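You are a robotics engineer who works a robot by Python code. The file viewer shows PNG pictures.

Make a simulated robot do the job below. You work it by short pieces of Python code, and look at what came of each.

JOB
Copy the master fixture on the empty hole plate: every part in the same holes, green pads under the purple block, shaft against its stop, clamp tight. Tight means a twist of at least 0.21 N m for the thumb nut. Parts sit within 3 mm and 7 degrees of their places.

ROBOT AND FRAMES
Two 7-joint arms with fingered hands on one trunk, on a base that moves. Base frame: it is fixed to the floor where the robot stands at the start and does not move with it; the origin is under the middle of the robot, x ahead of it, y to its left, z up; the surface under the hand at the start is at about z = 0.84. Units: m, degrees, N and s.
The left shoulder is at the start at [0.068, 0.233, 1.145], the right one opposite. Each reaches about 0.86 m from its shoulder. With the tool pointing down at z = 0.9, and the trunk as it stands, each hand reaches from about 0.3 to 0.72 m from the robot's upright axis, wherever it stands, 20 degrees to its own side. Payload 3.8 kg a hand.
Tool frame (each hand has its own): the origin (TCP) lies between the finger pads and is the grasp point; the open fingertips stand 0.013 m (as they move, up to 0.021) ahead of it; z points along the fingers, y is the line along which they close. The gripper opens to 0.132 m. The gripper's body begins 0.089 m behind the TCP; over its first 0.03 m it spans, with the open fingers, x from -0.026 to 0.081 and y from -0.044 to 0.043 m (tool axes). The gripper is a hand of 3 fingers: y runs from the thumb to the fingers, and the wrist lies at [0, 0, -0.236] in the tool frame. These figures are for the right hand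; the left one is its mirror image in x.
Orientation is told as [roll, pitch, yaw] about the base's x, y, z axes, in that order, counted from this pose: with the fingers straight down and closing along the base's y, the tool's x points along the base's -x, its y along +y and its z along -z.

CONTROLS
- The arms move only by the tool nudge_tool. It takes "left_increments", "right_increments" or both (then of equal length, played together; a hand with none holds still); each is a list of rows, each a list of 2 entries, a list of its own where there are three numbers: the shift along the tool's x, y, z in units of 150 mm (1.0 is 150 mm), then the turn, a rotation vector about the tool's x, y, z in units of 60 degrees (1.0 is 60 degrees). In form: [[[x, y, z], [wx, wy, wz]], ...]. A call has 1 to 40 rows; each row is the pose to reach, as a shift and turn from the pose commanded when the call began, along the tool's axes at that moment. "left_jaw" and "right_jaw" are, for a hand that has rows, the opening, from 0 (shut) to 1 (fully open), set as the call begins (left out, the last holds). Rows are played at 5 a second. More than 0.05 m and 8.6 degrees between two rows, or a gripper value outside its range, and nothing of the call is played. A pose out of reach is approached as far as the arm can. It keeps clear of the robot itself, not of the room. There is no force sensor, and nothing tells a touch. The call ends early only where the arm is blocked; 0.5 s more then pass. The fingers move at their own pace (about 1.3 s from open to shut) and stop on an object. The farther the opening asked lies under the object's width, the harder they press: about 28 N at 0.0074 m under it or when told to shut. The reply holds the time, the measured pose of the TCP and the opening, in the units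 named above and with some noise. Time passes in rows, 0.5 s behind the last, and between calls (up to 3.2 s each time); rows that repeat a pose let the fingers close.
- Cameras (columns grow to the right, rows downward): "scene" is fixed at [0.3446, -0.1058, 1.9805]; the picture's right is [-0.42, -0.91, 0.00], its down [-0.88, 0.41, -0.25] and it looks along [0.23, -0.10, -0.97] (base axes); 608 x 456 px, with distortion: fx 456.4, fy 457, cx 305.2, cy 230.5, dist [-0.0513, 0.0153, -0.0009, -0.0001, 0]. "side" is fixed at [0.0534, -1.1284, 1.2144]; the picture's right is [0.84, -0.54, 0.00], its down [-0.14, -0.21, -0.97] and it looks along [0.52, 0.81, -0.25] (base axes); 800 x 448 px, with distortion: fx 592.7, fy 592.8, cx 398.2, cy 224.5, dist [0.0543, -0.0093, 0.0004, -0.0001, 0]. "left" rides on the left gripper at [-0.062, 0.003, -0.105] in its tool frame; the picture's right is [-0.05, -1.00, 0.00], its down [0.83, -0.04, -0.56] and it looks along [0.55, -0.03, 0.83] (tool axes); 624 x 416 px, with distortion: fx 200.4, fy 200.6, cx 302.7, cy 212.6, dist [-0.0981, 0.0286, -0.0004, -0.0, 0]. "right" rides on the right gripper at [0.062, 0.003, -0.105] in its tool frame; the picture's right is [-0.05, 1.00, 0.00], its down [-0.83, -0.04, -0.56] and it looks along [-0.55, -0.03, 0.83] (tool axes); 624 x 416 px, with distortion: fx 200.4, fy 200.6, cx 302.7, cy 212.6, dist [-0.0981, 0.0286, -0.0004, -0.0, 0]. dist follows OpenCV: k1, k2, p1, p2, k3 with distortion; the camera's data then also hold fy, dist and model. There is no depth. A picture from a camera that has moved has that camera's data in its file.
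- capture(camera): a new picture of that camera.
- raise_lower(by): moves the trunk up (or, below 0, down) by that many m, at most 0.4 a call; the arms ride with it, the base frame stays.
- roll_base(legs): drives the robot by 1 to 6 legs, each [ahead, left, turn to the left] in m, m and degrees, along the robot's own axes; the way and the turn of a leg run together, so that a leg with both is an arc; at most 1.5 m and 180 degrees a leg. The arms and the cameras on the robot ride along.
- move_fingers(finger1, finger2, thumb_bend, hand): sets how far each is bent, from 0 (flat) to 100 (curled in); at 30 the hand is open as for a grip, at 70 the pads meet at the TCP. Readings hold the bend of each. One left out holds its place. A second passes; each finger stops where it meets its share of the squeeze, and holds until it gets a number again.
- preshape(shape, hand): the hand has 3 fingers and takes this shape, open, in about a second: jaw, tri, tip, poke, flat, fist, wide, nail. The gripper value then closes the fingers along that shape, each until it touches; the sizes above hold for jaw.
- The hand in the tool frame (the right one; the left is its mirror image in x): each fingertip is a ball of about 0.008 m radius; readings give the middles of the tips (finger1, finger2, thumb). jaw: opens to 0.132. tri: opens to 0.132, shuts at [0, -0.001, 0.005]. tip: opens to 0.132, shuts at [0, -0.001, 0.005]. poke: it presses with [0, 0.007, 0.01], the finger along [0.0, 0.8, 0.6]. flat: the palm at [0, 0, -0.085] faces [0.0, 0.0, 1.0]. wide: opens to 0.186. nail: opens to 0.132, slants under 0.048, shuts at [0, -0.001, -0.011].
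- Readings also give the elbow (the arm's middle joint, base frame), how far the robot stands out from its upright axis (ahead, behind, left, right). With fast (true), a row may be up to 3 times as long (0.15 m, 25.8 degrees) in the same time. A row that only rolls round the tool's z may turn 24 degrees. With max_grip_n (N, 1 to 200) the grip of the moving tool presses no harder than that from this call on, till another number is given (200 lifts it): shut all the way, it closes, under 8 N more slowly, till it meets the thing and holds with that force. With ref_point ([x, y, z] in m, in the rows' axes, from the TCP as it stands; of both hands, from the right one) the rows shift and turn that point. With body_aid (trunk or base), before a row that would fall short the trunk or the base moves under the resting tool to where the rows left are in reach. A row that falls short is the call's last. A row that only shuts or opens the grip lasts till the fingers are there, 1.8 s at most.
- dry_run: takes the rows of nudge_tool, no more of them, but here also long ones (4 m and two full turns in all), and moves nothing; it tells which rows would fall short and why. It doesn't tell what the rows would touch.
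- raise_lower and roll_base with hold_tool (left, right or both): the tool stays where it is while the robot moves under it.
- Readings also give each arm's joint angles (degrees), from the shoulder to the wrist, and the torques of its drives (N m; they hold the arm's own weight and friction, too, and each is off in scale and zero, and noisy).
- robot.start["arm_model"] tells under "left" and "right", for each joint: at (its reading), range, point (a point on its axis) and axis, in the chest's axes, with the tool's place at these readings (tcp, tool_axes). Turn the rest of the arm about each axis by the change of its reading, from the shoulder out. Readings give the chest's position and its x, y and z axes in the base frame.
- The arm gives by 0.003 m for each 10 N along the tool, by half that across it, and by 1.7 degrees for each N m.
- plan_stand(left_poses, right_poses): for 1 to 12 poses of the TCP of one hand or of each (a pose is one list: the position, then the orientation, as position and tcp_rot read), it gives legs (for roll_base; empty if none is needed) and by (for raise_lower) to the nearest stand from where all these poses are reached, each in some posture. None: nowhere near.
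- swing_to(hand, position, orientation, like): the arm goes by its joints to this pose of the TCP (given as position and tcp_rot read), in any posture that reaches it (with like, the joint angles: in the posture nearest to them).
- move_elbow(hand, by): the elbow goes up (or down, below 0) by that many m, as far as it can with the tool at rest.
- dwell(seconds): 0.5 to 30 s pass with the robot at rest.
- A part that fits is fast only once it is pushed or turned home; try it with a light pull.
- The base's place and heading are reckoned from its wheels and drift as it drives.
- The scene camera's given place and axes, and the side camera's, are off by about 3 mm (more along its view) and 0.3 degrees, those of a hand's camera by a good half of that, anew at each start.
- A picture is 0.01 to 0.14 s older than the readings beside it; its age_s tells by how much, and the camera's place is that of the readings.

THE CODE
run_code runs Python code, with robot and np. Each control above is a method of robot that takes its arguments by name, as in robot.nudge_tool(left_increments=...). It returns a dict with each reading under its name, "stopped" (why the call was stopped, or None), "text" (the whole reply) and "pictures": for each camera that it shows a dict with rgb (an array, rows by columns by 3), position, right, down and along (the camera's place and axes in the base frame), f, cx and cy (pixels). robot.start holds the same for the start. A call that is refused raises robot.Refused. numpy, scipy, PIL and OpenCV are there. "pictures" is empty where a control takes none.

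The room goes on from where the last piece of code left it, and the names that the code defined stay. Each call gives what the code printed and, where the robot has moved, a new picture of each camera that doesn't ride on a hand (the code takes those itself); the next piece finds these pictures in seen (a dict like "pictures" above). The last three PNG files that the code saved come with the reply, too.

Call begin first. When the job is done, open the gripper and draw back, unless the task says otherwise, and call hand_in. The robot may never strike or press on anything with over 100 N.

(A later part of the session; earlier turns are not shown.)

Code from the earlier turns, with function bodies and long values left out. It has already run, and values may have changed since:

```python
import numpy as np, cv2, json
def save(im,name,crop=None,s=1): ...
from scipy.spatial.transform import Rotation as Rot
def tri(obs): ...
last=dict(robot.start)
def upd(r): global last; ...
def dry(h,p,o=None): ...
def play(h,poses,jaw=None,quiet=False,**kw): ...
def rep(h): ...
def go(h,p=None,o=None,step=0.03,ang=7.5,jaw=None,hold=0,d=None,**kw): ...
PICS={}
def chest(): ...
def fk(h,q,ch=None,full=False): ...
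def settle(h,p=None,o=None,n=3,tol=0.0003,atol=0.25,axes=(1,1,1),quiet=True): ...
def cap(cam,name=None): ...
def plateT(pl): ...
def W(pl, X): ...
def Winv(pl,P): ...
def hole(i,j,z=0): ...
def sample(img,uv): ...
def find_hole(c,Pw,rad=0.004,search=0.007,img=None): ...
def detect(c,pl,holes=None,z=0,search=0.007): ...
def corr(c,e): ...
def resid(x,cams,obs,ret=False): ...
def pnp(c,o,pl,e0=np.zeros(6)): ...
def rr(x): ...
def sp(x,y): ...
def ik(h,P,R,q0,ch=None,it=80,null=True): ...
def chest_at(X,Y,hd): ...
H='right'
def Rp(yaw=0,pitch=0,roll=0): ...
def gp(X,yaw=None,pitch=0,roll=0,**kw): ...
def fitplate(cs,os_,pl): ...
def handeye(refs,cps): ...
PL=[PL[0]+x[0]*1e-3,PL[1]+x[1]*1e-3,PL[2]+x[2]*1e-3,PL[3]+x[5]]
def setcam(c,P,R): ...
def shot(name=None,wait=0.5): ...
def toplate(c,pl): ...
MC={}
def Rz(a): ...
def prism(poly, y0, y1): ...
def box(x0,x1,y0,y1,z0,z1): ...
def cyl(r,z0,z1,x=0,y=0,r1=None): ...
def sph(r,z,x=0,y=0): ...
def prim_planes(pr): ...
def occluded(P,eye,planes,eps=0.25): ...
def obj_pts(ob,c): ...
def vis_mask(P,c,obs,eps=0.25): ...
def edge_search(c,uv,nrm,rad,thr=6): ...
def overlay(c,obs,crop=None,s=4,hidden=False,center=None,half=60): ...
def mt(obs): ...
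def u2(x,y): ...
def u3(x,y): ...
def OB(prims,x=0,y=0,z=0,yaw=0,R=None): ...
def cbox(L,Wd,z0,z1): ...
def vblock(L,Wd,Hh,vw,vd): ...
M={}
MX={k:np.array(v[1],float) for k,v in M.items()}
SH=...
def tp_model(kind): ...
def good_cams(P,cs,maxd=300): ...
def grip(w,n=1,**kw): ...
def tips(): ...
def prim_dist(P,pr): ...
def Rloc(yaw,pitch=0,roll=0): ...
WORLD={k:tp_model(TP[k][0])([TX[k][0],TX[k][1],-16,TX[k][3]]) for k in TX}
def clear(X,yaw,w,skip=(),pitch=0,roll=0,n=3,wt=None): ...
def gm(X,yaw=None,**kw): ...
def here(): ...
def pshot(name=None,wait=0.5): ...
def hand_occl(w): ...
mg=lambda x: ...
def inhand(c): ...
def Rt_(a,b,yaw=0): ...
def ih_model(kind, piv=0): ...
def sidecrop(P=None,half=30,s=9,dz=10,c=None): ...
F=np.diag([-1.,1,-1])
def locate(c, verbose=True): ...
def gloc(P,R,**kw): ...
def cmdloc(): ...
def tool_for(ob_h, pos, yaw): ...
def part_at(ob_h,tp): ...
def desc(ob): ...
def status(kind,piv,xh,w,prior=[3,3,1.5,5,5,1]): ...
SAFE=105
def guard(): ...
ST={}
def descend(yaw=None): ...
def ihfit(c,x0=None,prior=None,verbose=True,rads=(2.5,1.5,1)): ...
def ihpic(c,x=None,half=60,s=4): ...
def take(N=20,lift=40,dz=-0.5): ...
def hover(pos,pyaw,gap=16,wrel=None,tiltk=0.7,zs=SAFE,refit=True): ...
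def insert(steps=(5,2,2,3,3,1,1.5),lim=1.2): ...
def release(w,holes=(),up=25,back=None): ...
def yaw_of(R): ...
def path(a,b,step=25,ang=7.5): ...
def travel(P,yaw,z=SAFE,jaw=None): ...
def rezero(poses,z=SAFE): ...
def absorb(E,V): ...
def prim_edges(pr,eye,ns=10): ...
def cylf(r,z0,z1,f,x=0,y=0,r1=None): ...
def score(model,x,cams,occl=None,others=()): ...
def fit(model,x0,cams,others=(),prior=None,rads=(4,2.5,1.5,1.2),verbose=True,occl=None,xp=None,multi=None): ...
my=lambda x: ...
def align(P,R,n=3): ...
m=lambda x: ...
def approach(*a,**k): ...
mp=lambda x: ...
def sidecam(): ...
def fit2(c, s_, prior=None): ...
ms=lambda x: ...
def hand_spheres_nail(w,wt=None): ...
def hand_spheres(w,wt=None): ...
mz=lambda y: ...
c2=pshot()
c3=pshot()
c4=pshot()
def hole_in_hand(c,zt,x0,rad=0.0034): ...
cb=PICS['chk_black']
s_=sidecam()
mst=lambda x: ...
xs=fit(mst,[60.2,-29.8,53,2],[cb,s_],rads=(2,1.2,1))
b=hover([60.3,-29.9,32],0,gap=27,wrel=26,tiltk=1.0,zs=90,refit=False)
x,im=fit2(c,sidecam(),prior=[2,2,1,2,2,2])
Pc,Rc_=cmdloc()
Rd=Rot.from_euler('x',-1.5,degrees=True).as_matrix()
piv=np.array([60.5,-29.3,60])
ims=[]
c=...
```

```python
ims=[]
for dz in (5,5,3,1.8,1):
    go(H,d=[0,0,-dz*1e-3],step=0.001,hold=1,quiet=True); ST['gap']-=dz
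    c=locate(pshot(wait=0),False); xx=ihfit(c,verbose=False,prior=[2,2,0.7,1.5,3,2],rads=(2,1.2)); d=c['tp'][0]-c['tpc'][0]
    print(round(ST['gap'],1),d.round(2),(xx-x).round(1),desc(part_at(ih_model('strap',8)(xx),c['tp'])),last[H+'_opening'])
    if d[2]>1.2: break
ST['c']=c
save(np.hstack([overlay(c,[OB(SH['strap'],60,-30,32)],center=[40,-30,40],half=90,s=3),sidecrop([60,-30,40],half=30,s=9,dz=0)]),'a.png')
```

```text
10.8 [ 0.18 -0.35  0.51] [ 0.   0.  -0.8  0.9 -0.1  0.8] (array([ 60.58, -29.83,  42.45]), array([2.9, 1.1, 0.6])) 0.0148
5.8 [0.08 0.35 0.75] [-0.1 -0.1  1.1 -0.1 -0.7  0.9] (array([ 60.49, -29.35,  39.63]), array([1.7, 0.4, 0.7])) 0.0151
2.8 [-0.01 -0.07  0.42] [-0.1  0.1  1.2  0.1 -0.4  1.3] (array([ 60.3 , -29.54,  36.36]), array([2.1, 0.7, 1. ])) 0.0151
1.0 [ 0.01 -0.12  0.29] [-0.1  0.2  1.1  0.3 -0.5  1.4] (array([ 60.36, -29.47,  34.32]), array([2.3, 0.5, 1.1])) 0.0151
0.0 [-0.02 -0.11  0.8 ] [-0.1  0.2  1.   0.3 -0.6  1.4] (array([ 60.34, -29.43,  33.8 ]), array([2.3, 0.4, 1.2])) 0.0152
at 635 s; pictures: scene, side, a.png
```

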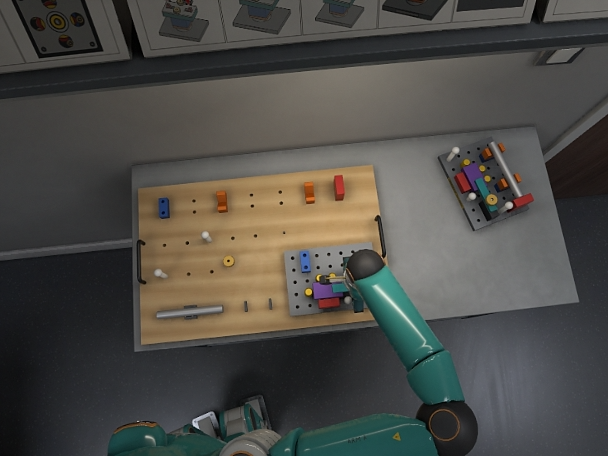

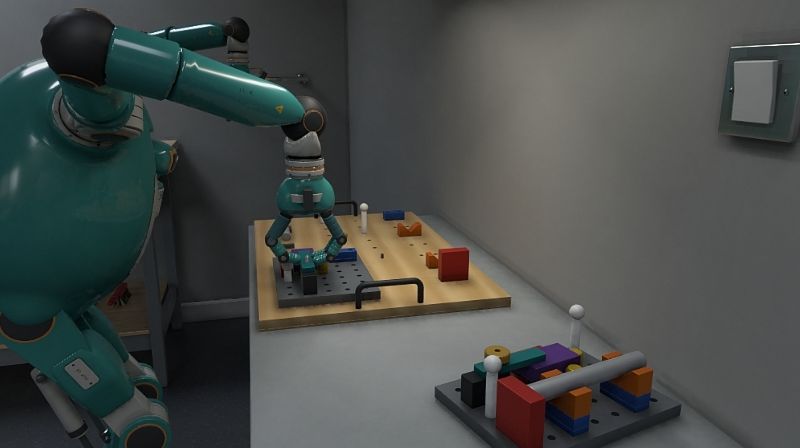

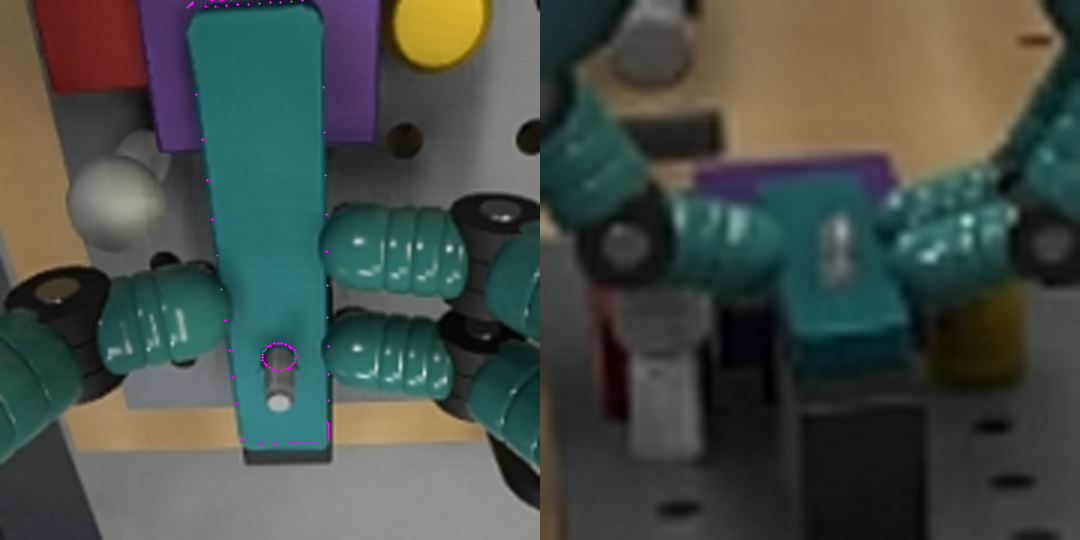

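```python
ST['pos']=np.array([60.,-30,32]); a=release(27,[],back=0.5,up=35)
save(a,'a.png')
travel([20,0,100],-90,z=100); upd(robot.preshape(shape='jaw',hand=H)); grip(0.044,3)
for k,v in WORLD.items(): 
    if k in('nut','tA','tB','orangeL','orangeR','blueL','redtall'): print(k,v[1])
```

```text
open 0.0254
locate n 8 mad 0.02 true [ 46.7  -27.4   65.83] true-cmd [0.71 0.6  0.28] [ 0.03  0.1  -0.09]
[ 60.78 -30.18  32.73  -0.58] n 86 mad 0.18 inl 0.74
blueL [-405.0979  225.1382  -16.    ]
orangeL [-254.6847  224.7594  -16.    ]
orangeR [-30.2529 223.7759 -16.    ]
redtall [ 44.6407 225.2997 -16.    ]
tA [-293.7864  129.623   -16.    ]
tB [-410.5052   49.7133  -16.    ]
nut [-247.388    69.2494  -16.    ]
at 644 s; pictures: scene, side, a.png
```

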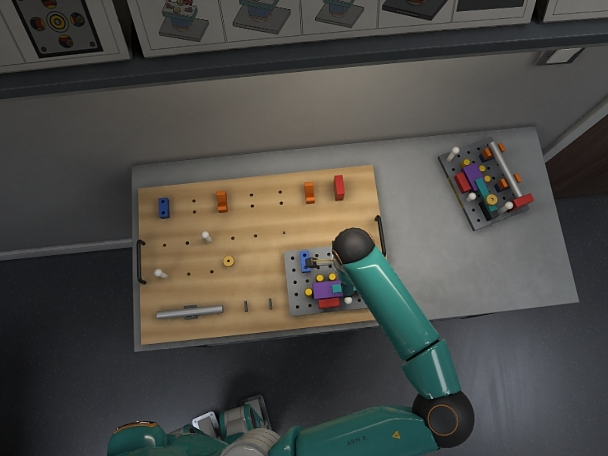

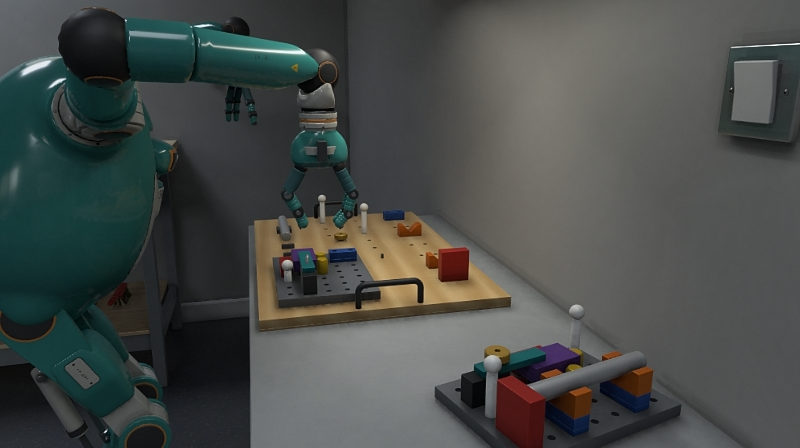

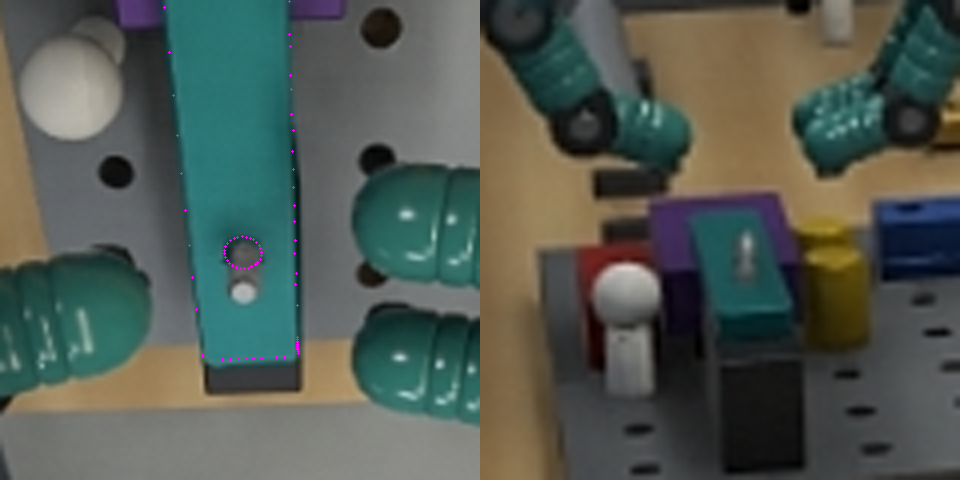

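```python
cs=[]
for yw in (-170,-85,0):
    travel([-247,69,32],yw,z=SAFE if not cs else 70); print(clear(here(),yw,46)); cs.append(pshot())
mn=lambda x:OB([cylf(x[2],x[3],x[4],5),cylf(x[6],x[4]-0.01,x[4],2),cylf(x[5],x[4]-0.01,x[4],2)],x[0],x[1],-16)
x=fit(mn,[-247.5,69.5,14,6,15,3,13.5],cs,rads=(2.5,1.5,1),occl=hand_occl(44))
mm_=fit(lambda x:OB(mn(x)[0],x[0],x[1],40),[60,-30,14,6,15,3,13.5],[MC[k_] for k_ in ('m2','m3','m4','m5','m6')],others=[M[j][0](MX[j]) for j in M if j!='nut'],rads=(2,1.2,1))
save(np.hstack([overlay(c,[mn(x)],center=[*x[:2],-5],half=30,s=7) for c in cs]+[sidecrop([*x[:2],-8],half=21,s=10,dz=0)]),'a.png')
```

```text
[(25.3, 'nut'), (35.5, 'tray'), (48.6, 'tA')]
[(16.4, 'tA'), (25.6, 'nut'), (35.5, 'tray')]
[(25.6, 'nut'), (29.5, 'tA'), (35.5, 'tray')]
[-247.82   69.94   13.71   12.82   13.61    2.91   13.57] n 281 mad 0.27 inl 0.72
[ 60.05 -30.14  13.91   6.41  15.55   3.27  13.34] n 393 mad 0.21 inl 0.78
at 658 s; pictures: scene, side, a.png
```

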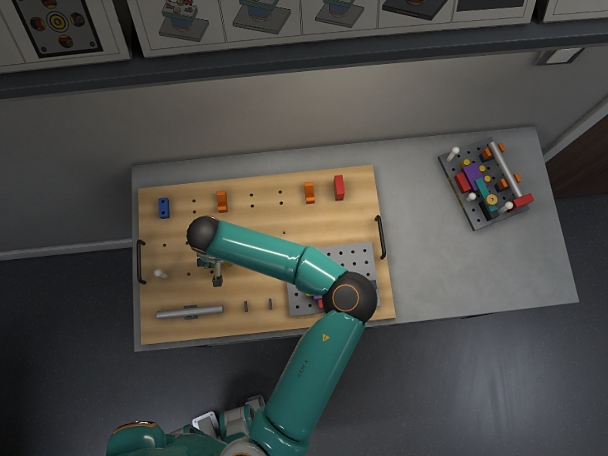

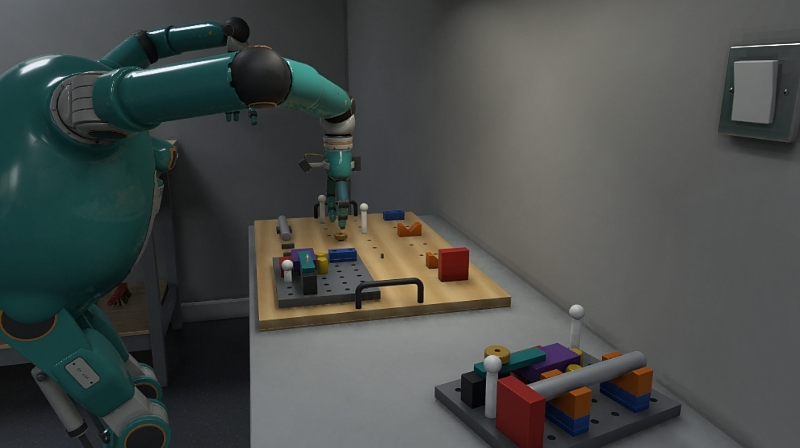

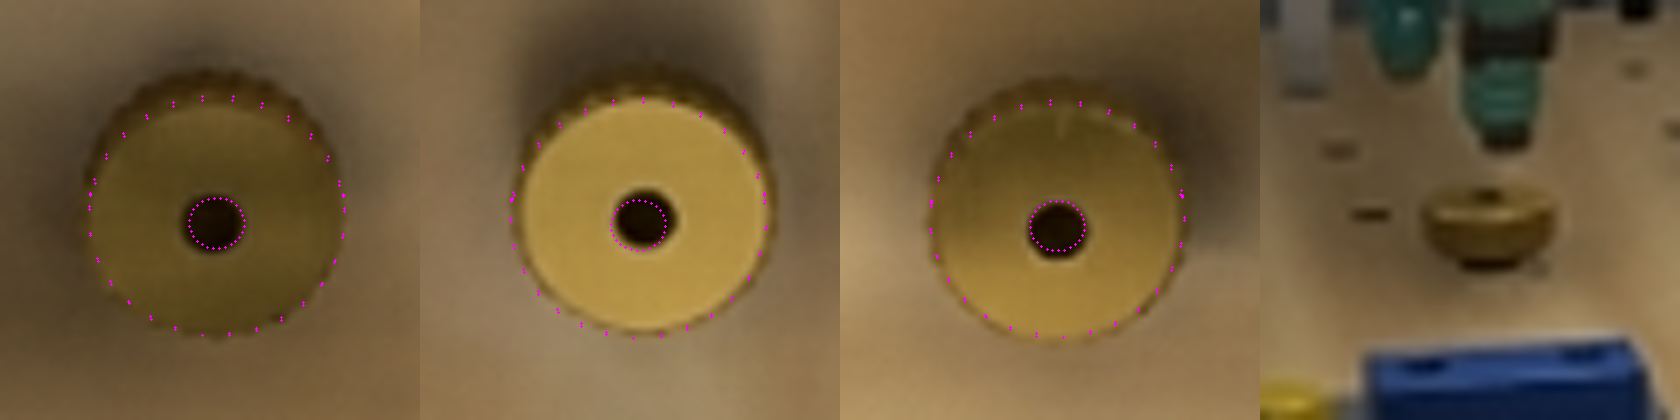

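```python
obs=[(c,find_hole(c,np.array([-247.8,69.9,-1.5])*1e-3,rad=0.0032,search=0.003,img=c['rgb'][...,0].astype(float))) for c in cs]
print([(f[2]*1000,f[1]) for c,f in obs]); Pn,rs=tri([(c,f[0]) for c,f in obs]); print(Pn*1000,rs)
mn2=lambda x:OB([cylf(x[2],x[3],14.8,1),cylf(13.3,x[4]-0.01,x[4],2),cylf(3.2,x[4]-0.01,x[4],2)],x[0],x[1],-16)
x=fit(mn2,[-247.8,69.9,14.3,5,14.5],cs,rads=(1.5,1),occl=hand_occl(44))
fit(lambda x:OB(mn2(x)[0],x[0],x[1],40),[60,-30,14.3,5,15],[MC[k_] for k_ in ('m2','m3','m4','m5','m6')],others=[M[j][0](MX[j]) for j in M if j!='nut'],rads=(1.5,1))
save(np.hstack([cv2.resize(PICS['side0']['rgb'][335:385,470:530],None,fx=10,fy=10,interpolation=cv2.INTER_CUBIC),cv2.resize(MC['m4']['rgb'][240:290,252:312],None,fx=10,fy=10,interpolation=cv2.INTER_CUBIC)]),'a.png')
```

```text
[(array([-248.3409,   70.157 ,   -1.5   ]), np.float64(0.003267512401354962)), (array([-248.917 ,   70.5966,   -1.5   ]), np.float64(0.0031925459535396394)), (array([-247.8437,   70.2385,   -1.5   ]), np.float64(0.0031888475153822086))]
[-248.281    70.3536   -1.8984] [array([ 0.11, -0.45]), array([-0.37,  0.57]), array([ 0.59, -0.11])]
[-248.36   70.06   14.29    6.25   14.5 ] n 34 mad 0.15 inl 0.91
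[ 59.94 -30.16  13.85   6.35  15.61] n 317 mad 0.17 inl 0.79
at 658 s; pictures: a.png
```

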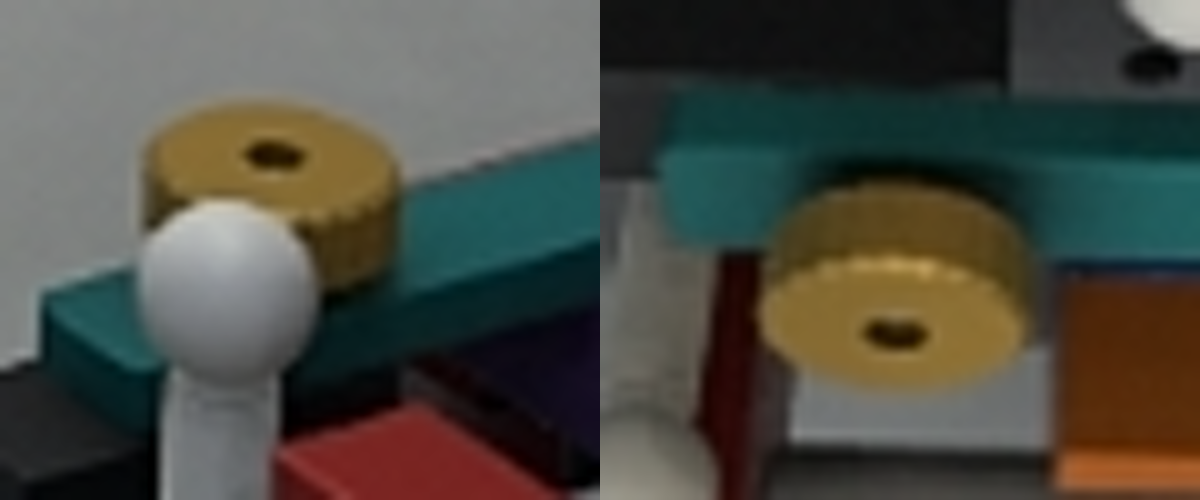

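```python
SH['nut']=[cylf(14.2,6.2,14.5,1),cylf(13.3,14.5,15.6,2),cylf(3.2,15.59,15.6,2)]
WORLD['nut']=OB(SH['nut'],-248.2,70.2,-17.1)
a=approach('nut','nut',0,11.8,40,off=(0,2.0),ztray=-17.1,up=20); b=descend(); assert np.linalg.norm(ST['xh'][:2]-[0,2])<1.2
def nut_hole(c,zt,x0):
    f=find_hole(inhand(c),np.array([x0[0],x0[1],zt])*1e-3,rad=0.0032,search=0.003,img=c['rgb'][...,0].astype(float)); return None if f is None else (np.round(f[2]*1000,2),round(f[1]*1000,2))
c_=take(N=14,dz=0); print(nut_hole(ST['ch'],ST['xh'][2]+15.6,ST['xh']))
save(np.hstack([a,b,c_,sidecrop(half=30,s=8)]),'a.png')
```

```text
clear [(2.7, 'tray'), (27.8, 'tA'), (78.4, 'plate')] own [(6.2, 'nut')]
[-248.34   69.6 ] n 58 mad 0.18 inl 0.79
score 0.47
[-248.61   70.34] n 56 mad 0.15 inl 0.91
before grip [  0.15   2.05 -16.3    0.     0.     0.  ]
open 0.0214 [64.0, 64.0, 64.0]
[  0.68   2.58 -16.45  -0.32  -0.6    0.  ] n 59 mad 0.23 inl 0.92
open 0.0214 [64.0, 64.0, 64.0]
(array([ 0.49,  2.63, -0.85]), np.float64(3.27))
at 669 s; pictures: scene, side, a.png
```

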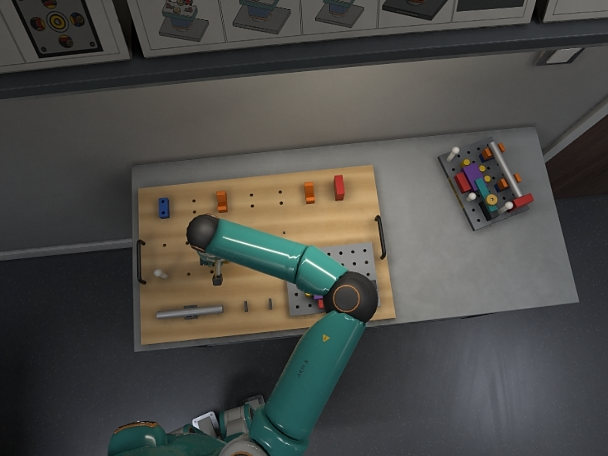

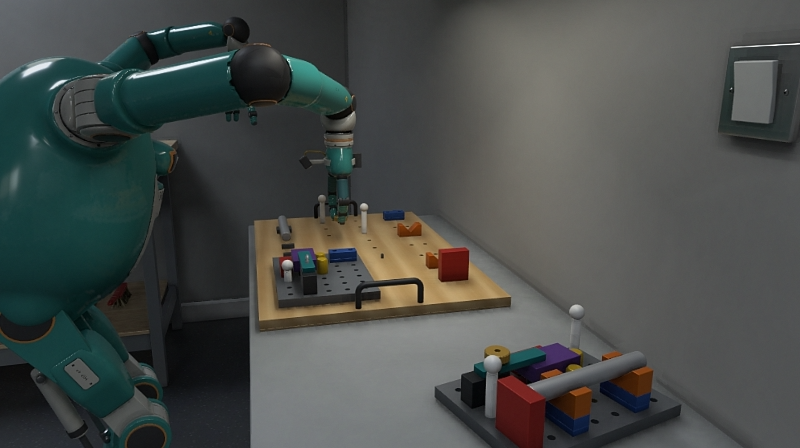

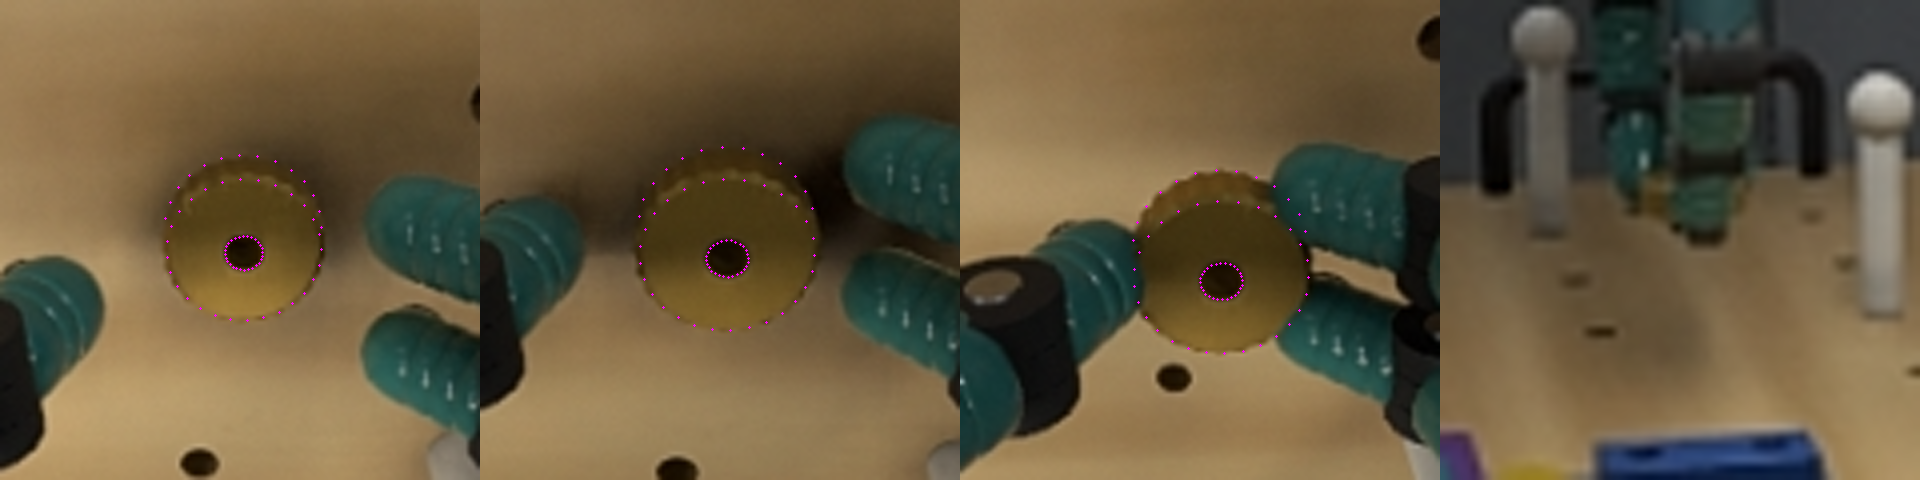

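```python
ST['pin']=0; ST['xh'][:2]=[0.6,2.6]; ST['xh'][3:5]=[-0.3,-0.3]
travel([50,-30,112],78); c=locate(pshot('stud2')); rep(H)
cs_=PICS['chk_strap']; s_=sidecam()
mst=lambda x:OB([cylf(2.9,40,x[2]-3,4),cylf(2.0,x[2]-1,x[2],2)],x[0],x[1],0)
xs=fit(mst,[60.3,-29.8,53],[cs_,c,s_],rads=(2,1.2,1))
save(np.hstack([overlay(cc,[mst(xs)],center=[60,-30,47],half=20,s=10) for cc in (cs_,c,s_)]),'a.png')
```

```text
locate n 14 mad 0.02 true [ 50.53 -31.08 111.73] true-cmd [ 0.53 -1.08 -0.27] [-0.06  0.08 -0.25]
right t 673.6 pos [ 0.424  -0.2684  0.9859] rot [-0.1, -0.1, 58.5] err mm [-0.7 -0.4 -0.4] open 0.0214 q [102.8, 127.3, -89.4, 111.6, 106.5, -83.8, -148.5]
[ 60.17 -29.59  53.44] n 137 mad 0.23 inl 0.70
at 674 s; pictures: scene, side, a.png
```

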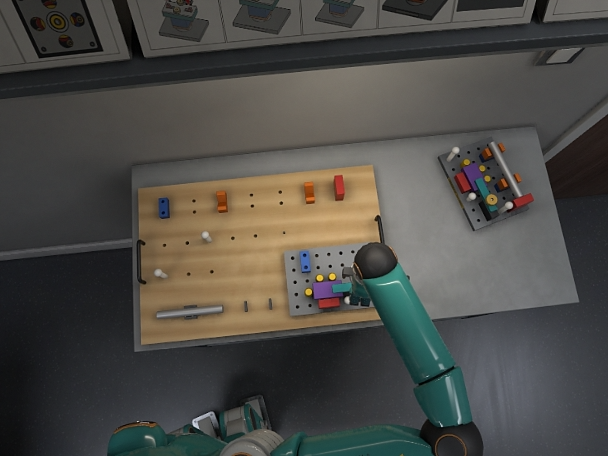

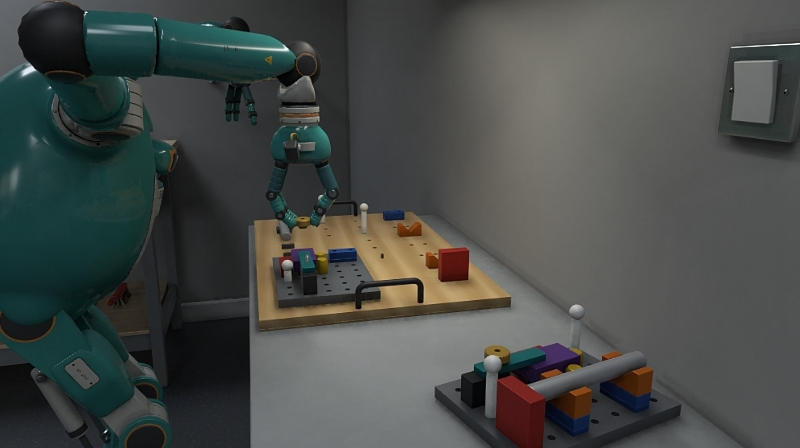

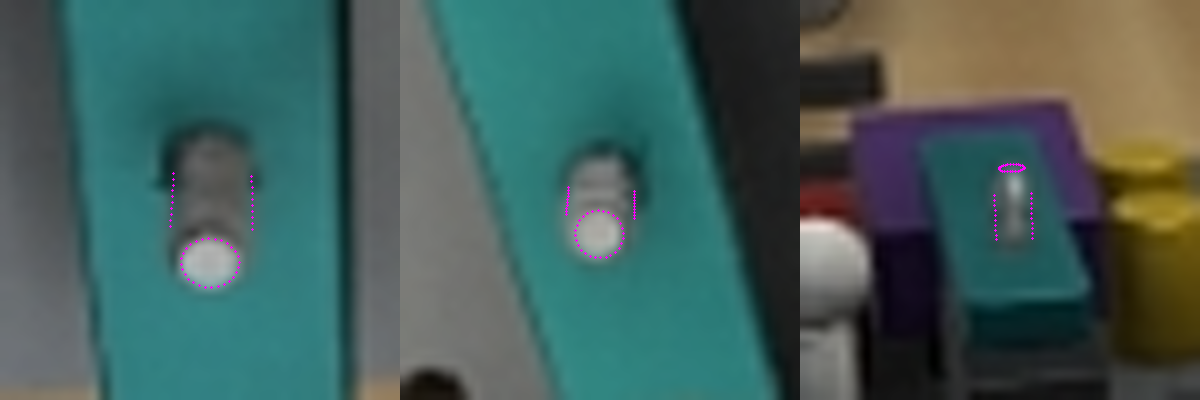

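```python
STUD=np.array([60.2,-29.65])
b=hover([*STUD,40],175,gap=17.5,wrel=34,tiltk=0.5,refit=False); c=ST['c']; rep(H)
print(nut_hole(c,ST['xh'][2]+15.6,ST['xh'])); x,im=fit2(c,sidecam(),prior=[1,1,0.7,1.5,1.5,0.1])
save(np.hstack([b,im]),'a.png')
```

```text
tool yaw 85.0 clear closed [(5.6, 'strap'), (9.4, 'black'), (15.6, 'sh')] open [(9.3, 'strap'), (13.2, 'sh'), (14.9, 'black')]
aligned: err [-0.23 -0.02 -0.42] [0.04 0.11 0.04] mean off [ 0.4  -0.06  0.36] sd [0.17 0.06 0.13]
part (array([ 59.95, -29.66,  57.08]), array([ -0.2,  -0.3, 175. ]))
right t 679.6 pos [ 0.4246 -0.2794  0.9473] rot [0.2, 0.0, 65.8] err mm [ 0.6 -0.4 -0.6] open 0.0214 q [99.5, 125.8, -93.9, 110.5, 105.0, -76.7, -157.5]
(array([ 0.58,  2.55, -0.85]), np.float64(3.27))
[  0.88   2.5  -16.82  -0.85  -0.61   0.  ] n 114 mad 0.19 inl 0.81
two-view part (array([ 59.62, -29.42,  56.71]), array([ -0.7,  -0.6, 175. ])) pin tip [ 59.54 -29.28  46.71]
at 680 s; pictures: scene, side, a.png
```

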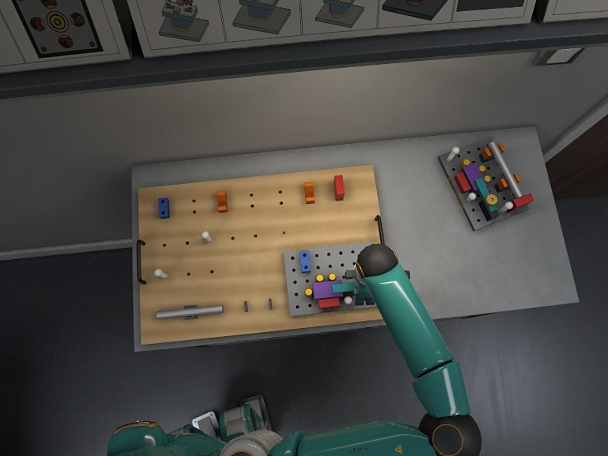

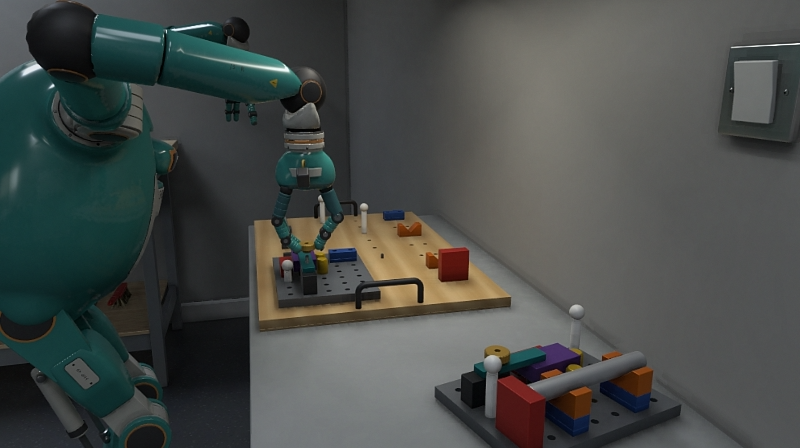

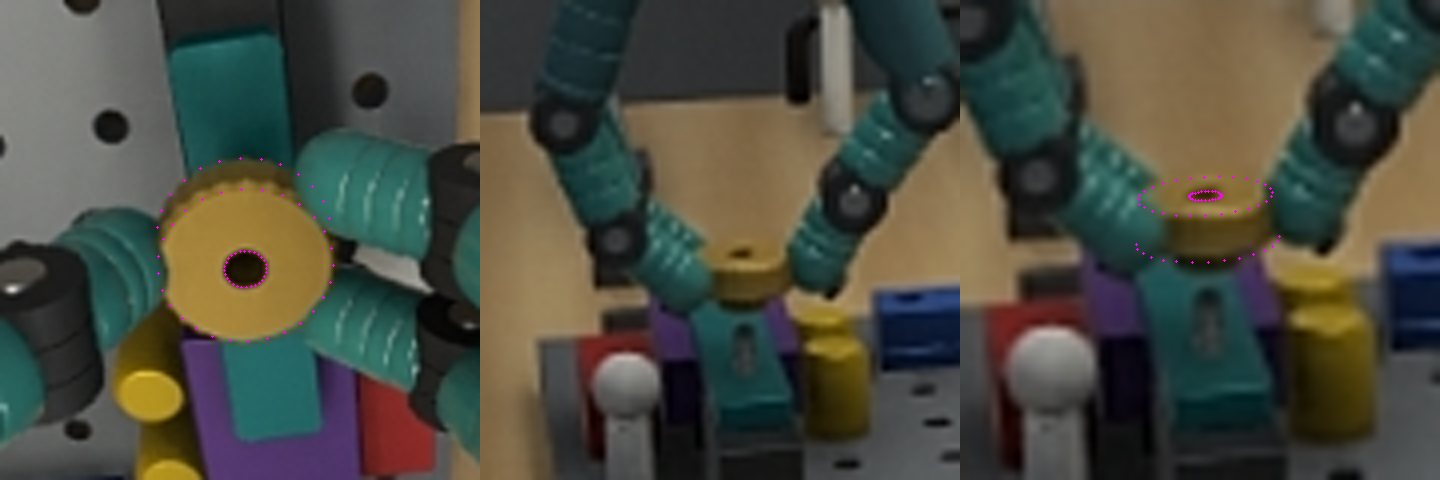

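```python
Pc,Rc_=cmdloc(); gloc(Pc+[0.3,0,0],Rc_,quiet=True)
def nstat(tag=''):
    c=locate(pshot(wait=0),False); d=c['tp'][0]-c.get('tpc',c['tp'])[0]; h=nut_hole(c,ST['xh'][2]+15.6,ST['xh']); ST['c']=c
    top=None if h is None else (c['tp'][0]+c['tp'][1]@F@h[0]).round(2)
    dy=np.degrees(Rot.from_matrix(c['tp'][1]@c.get('tpc',c['tp'])[1].T).as_rotvec())
    print(tag,'yaw %.0f'%yaw_of(cmdloc()[1]),'cmd z %.2f'%here()[2],'defl',d.round(2),'drot',dy.round(2),'bore',None if h is None else h[0][:2],'nut top',top,'tq7',last[H+'_joint torques'][6],'q7',last[H+'_joint angles'][6])
    return d,h
for dz in (2.5,1,1,1,1,1,1,1,1):
    go(H,d=[0,0,-dz*1e-3],step=0.001,hold=2,quiet=True); d,h=nstat()
    if d[2]>1.3: break
save(np.hstack([ihpic(ST['c']),sidecrop([60,-30,55],half=24,s=10,dz=0)]),'a.png')
```

```text
yaw 85 cmd z 71.08 defl [ 0.03 -0.18 -0.09] drot [0.03 0.19 0.13] bore [0.57 2.55] nut top [ 60.18 -29.74  70.14] tq7 -0.04 q7 -157.5
 yaw 85 cmd z 70.08 defl [ 0.21 -0.23 -0.56] drot [-0.01  0.2   0.12] bore [0.57 2.55] nut top [ 60.36 -29.79  68.68] tq7 -0.03 q7 -157.5
 yaw 85 cmd z 69.08 defl [ 0.08 -0.15  0.45] drot [0.03 0.18 0.13] bore [0.57 2.56] nut top [ 60.23 -29.72  68.68] tq7 -0.04 q7 -157.5
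 yaw 85 cmd z 68.08 defl [ 0.14 -0.2   0.12] drot [-0.    0.18  0.13] bore [0.58 2.56] nut top [ 60.28 -29.77  67.35] tq7 -0.03 q7 -157.5
 yaw 85 cmd z 67.08 defl [ 0.11 -0.17 -0.2 ] drot [0.04 0.18 0.12] bore [0.58 2.56] nut top [ 60.25 -29.74  66.03] tq7 -0.04 q7 -157.5
 yaw 85 cmd z 66.08 defl [ 0.11 -0.2  -0.42] drot [0.05 0.18 0.11] bore [0.58 2.56] nut top [ 60.25 -29.77  64.82] tq7 -0.04 q7 -157.5
 yaw 85 cmd z 65.08 defl [ 0.12 -0.15  0.47] drot [0.03 0.17 0.12] bore [0.58 2.55] nut top [ 60.26 -29.71  64.7 ] tq7 -0.05 q7 -157.5
 yaw 85 cmd z 64.08 defl [ 0.17 -0.18  0.08] drot [0.04 0.19 0.11] bore [0.58 2.56] nut top [ 60.31 -29.75  63.32] tq7 -0.02 q7 -157.5
 yaw 85 cmd z 63.08 defl [ 0.26 -0.12 -0.43] drot [0.   0.21 0.12] bore [0.58 2.55] nut top [ 60.4  -29.68  61.81] tq7 -0.04 q7 -157.4
at 687 s; pictures: scene, side, a.png
```

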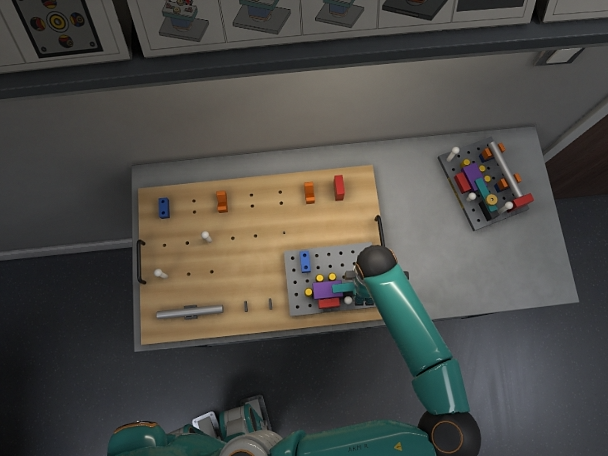

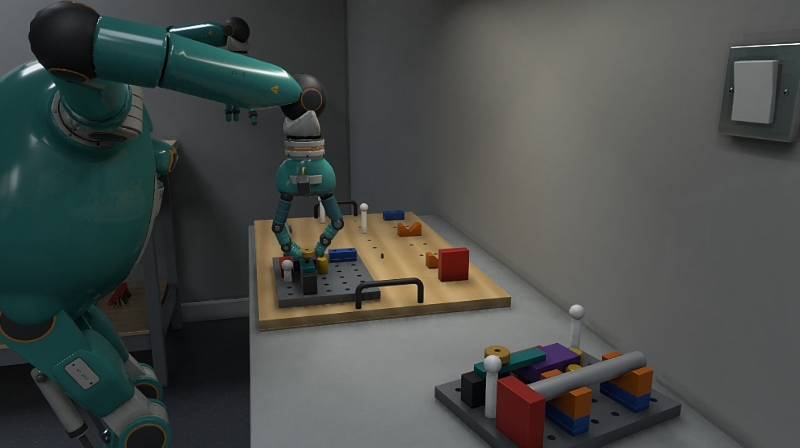

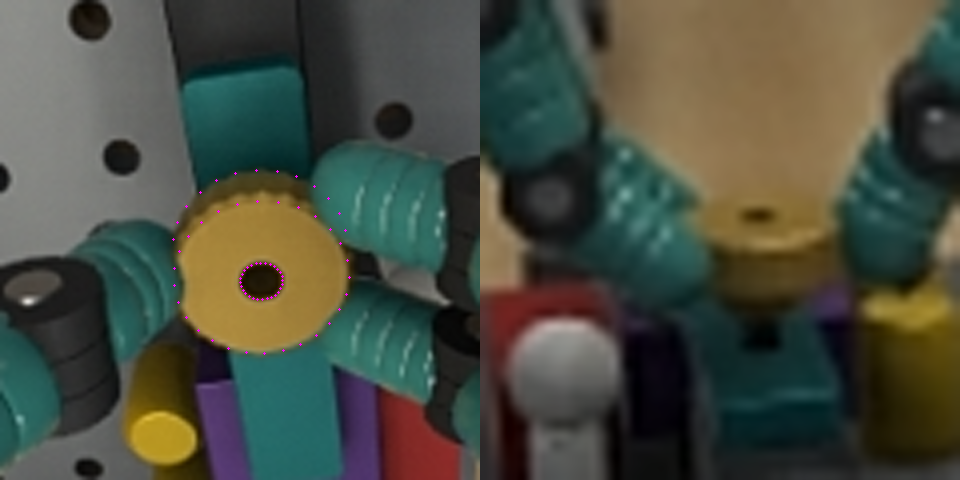

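```python
for dz in (0.8,)*9:
    go(H,d=[0,0,-dz*1e-3],step=0.001,hold=2,quiet=True); d,h=nstat()
    if d[2]>1.2: break
save(np.hstack([ihpic(ST['c']),sidecrop([60,-30,50],half=24,s=10,dz=0)]),'a.png')
```

```text
yaw 85 cmd z 62.28 defl [ 0.26 -0.12 -0.8 ] drot [0.   0.19 0.12] bore [0.59 2.55] nut top [ 60.39 -29.68  60.64] tq7 -0.01 q7 -157.4
 yaw 85 cmd z 61.48 defl [ 0.21 -0.13 -0.2 ] drot [0.03 0.2  0.11] bore [0.61 2.55] nut top [ 60.32 -29.69  60.44] tq7 -0.02 q7 -157.4
 yaw 85 cmd z 60.68 defl [ 0.28 -0.22 -0.98] drot [0.01 0.23 0.11] bore [0.55 2.49] nut top [ 60.46 -29.73  58.85] tq7 -0.03 q7 -157.4
 yaw 85 cmd z 59.88 defl [ 0.08 -0.24 -0.42] drot [0.01 0.22 0.11] bore [0.64 2.49] nut top [ 60.16 -29.73  58.62] tq7 -0.02 q7 -157.4
 yaw 85 cmd z 59.08 defl [-0.06 -0.2   0.17] drot [-0.    0.22  0.11] bore [0.72 2.46] nut top [ 59.94 -29.66  58.41] tq7 -0.02 q7 -157.4
 yaw 85 cmd z 58.28 defl [-0.11 -0.21  0.63] drot [0.02 0.2  0.11] bore [0.87 2.44] nut top [ 59.75 -29.64  58.07] tq7 -0.01 q7 -157.3
 yaw 85 cmd z 57.48 defl [-0.15 -0.24  1.29] drot [0.01 0.2  0.11] bore [0.91 2.42] nut top [ 59.67 -29.64  57.93] tq7 -0.04 q7 -157.3
at 692 s; pictures: scene, side, a.png
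```

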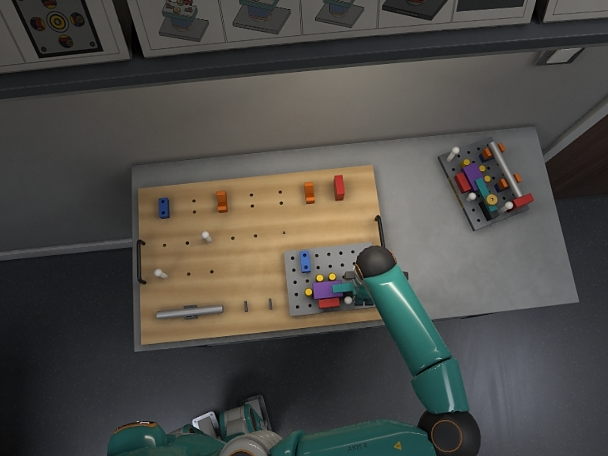

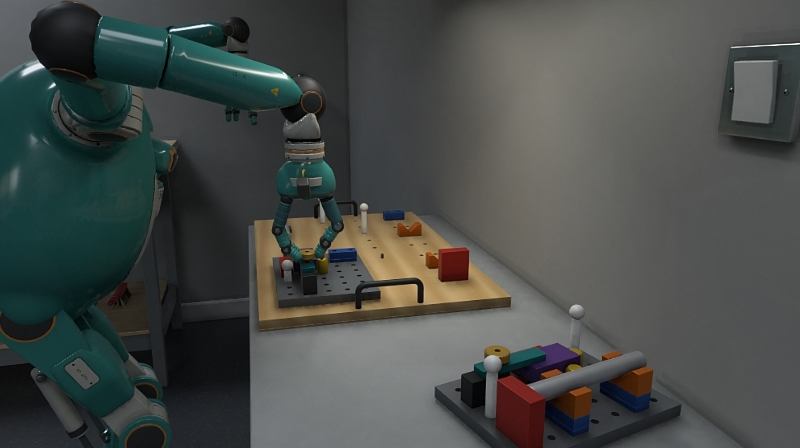

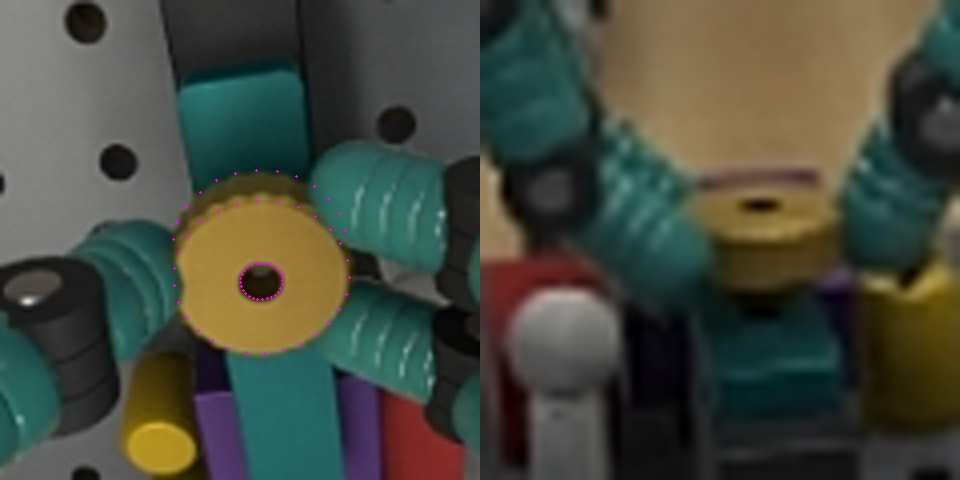

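```python
def turn(deg,dz=0,ax=None,step=7.5,hold=2):
    P,R=cmdloc(); ax=P+R@F@np.r_[ST['xh'][:2],0] if ax is None else np.r_[ax[:2],P[2]]
    n=int(np.ceil(abs(deg)/step)); Rw=plateT(PL)[1]; ps=[]
    for s in np.arange(1,n+1)/n:
        Q=Rz(deg*s); ps.append((W(PL,(ax+Q@(P-ax)+[0,0,dz*s])*1e-3),Rw@Q@R))
    play(H,ps+[ps[-1]]*hold,quiet=True)
go(H,d=[0,0,0.0005],quiet=True); ims=[]
for k in range(7):
    turn(-45,-0.125); d,h=nstat()
    if k in(1,3,6): ims.append(np.vstack([ihpic(ST['c'],s=3),sidecrop([60,-30,50],half=24,s=7.5,dz=0)]))
    if abs(last[H+'_joint torques'][6])>0.25 or np.abs(d).max()>2: break
save(np.hstack(ims),'a.png')
```

```text
yaw 40 cmd z 57.86 defl [-0.18  0.11  0.38] drot [ 0.31 -0.    0.29] bore [1.05 2.54] nut top [ 59.69 -29.12  57.38] tq7 0.01 q7 -112.6
 yaw -5 cmd z 57.73 defl [0.02 0.22 0.58] drot [ 0.13  0.16 -0.04] bore [1.05 2.57] nut top [ 60.2  -28.94  57.47] tq7 -0.01 q7 -68.1
 yaw -50 cmd z 57.61 defl [0.39 0.04 0.5 ] drot [-0.06  0.07 -0.05] bore [1.04 2.58] nut top [ 60.85 -29.3   57.25] tq7 0.02 q7 -23.2
 yaw -95 cmd z 57.48 defl [ 0.43 -0.11  0.78] drot [ 0.06  0.04 -0.13] bore [1.02 2.57] nut top [ 60.96 -29.78  57.41] tq7 0.0 q7 22.0
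 yaw -140 cmd z 57.36 defl [ 0.48 -0.51  0.97] drot [-0.05 -0.   -0.24] bore [0.74 2.57] nut top [ 60.65 -30.25  57.47] tq7 -0.03 q7 67.7
 yaw -185 cmd z 57.23 defl [ 0.23 -0.47  0.91] drot [ 0.   -0.02 -0.25] bore [0.87 2.54] nut top [ 60.26 -30.34  57.29] tq7 -0.06 q7 112.8
 yaw 130 cmd z 57.11 defl [-0.16 -0.48  0.75] drot [ 0.12  0.17 -0.3 ] bore [0.87 2.54] nut top [ 59.69 -30.21  57.  ] tq7 -0.06 q7 157.3
at 704 s; pictures: scene, side, a.png
```

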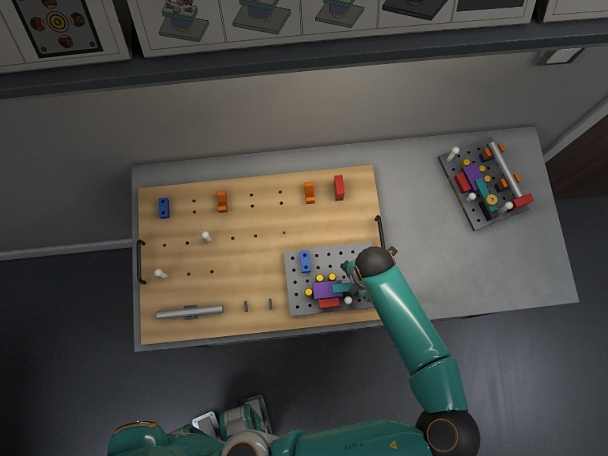

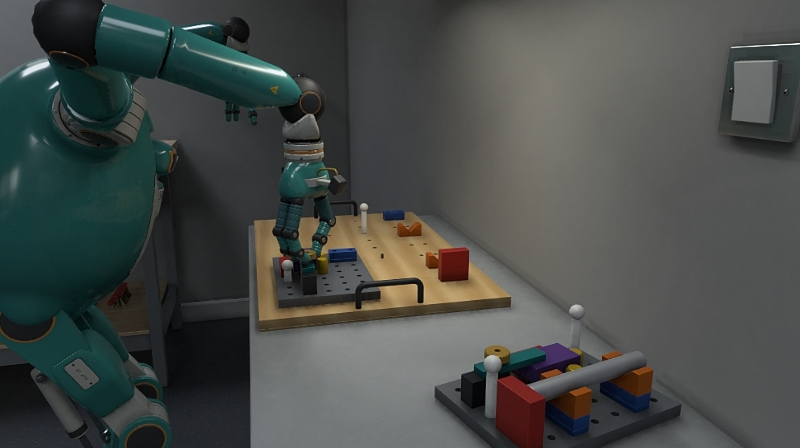

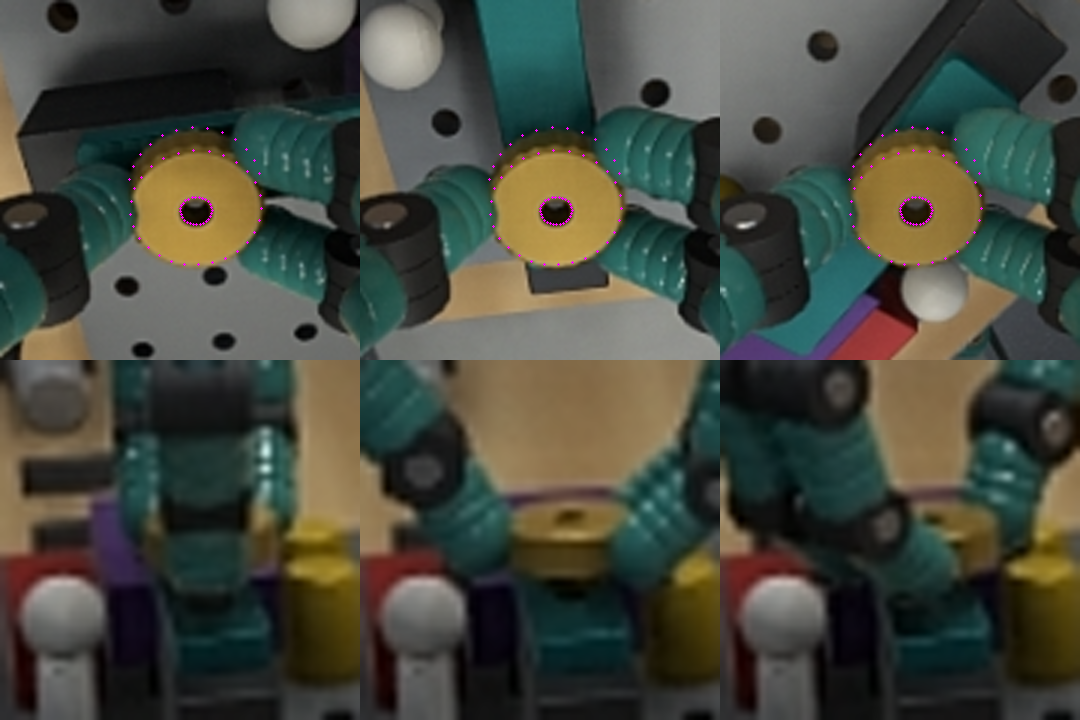

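```python
def rewind(total=315,n=3,lift=1.5):
    go(H,d=[0,0,0.0005],quiet=True); grip(0.037,5); go(H,d=[0,0,lift*1e-3],quiet=True); obs=[];cs=[]
    for k in range(n+1):
        if k: turn(total/n,0,ax=STUD-OFF[:2])
        c=locate(pshot(wait=0 if k else 0.5),False); cs.append(c)
        f=find_hole(c,np.r_[STUD,NZ[-1]]*1e-3,rad=0.0032,search=0.003,img=c['rgb'][...,0].astype(float))
        if f: obs.append((c,f[0]))
    x=fit(lambda x:OB(SH['nut'],x[0],x[1],x[2]-15.6),[*STUD,NZ[-1]],cs,rads=(1.5,1),occl=hand_occl(37))
    if len(obs)>1: print('bore tri',(tri(obs)[0]*1000).round(2),len(obs))
    NZ.append(x[2]); return cs
NZ=[58.0]; OFF=np.array([0.2,-0.15,0])
cs=rewind(); rep(H)
def strapfit(cs): 
    return fit(lambda x:OB(SH['strap'][:1],x[0],x[1],x[2],x[3]),[60.3,-30,32.2,0],cs,rads=(3,2,1),occl=hand_occl(37),others=[OB([cyl(14.3,0,16)],*STUD,NZ[-1]-15.6)],multi=False)
strapfit(cs)
save(np.hstack([overlay(c,[OB(SH['nut'],*STUD,NZ[-1]-15.6),WORLD['strap']],center=[55,-30,50],half=60,s=3) for c in cs]),'a.png')
```

```text
[ 60.16 -29.69  58.07] n 271 mad 0.22 inl 0.85
bore tri [ 60.2  -29.67  58.11] 4
right t 717.1 pos [ 0.4249 -0.279   0.9334] rot [0.0, 0.2, 65.8] err mm [ 1.   0.2 -0. ] open 0.0377 q [97.7, 125.1, -95.1, 110.9, 104.3, -73.6, -157.3]
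[ 61.32 -29.86  32.95   0.52] n 209 mad 0.23 inl 0.75
at 717 s; pictures: scene, side, a.png
```

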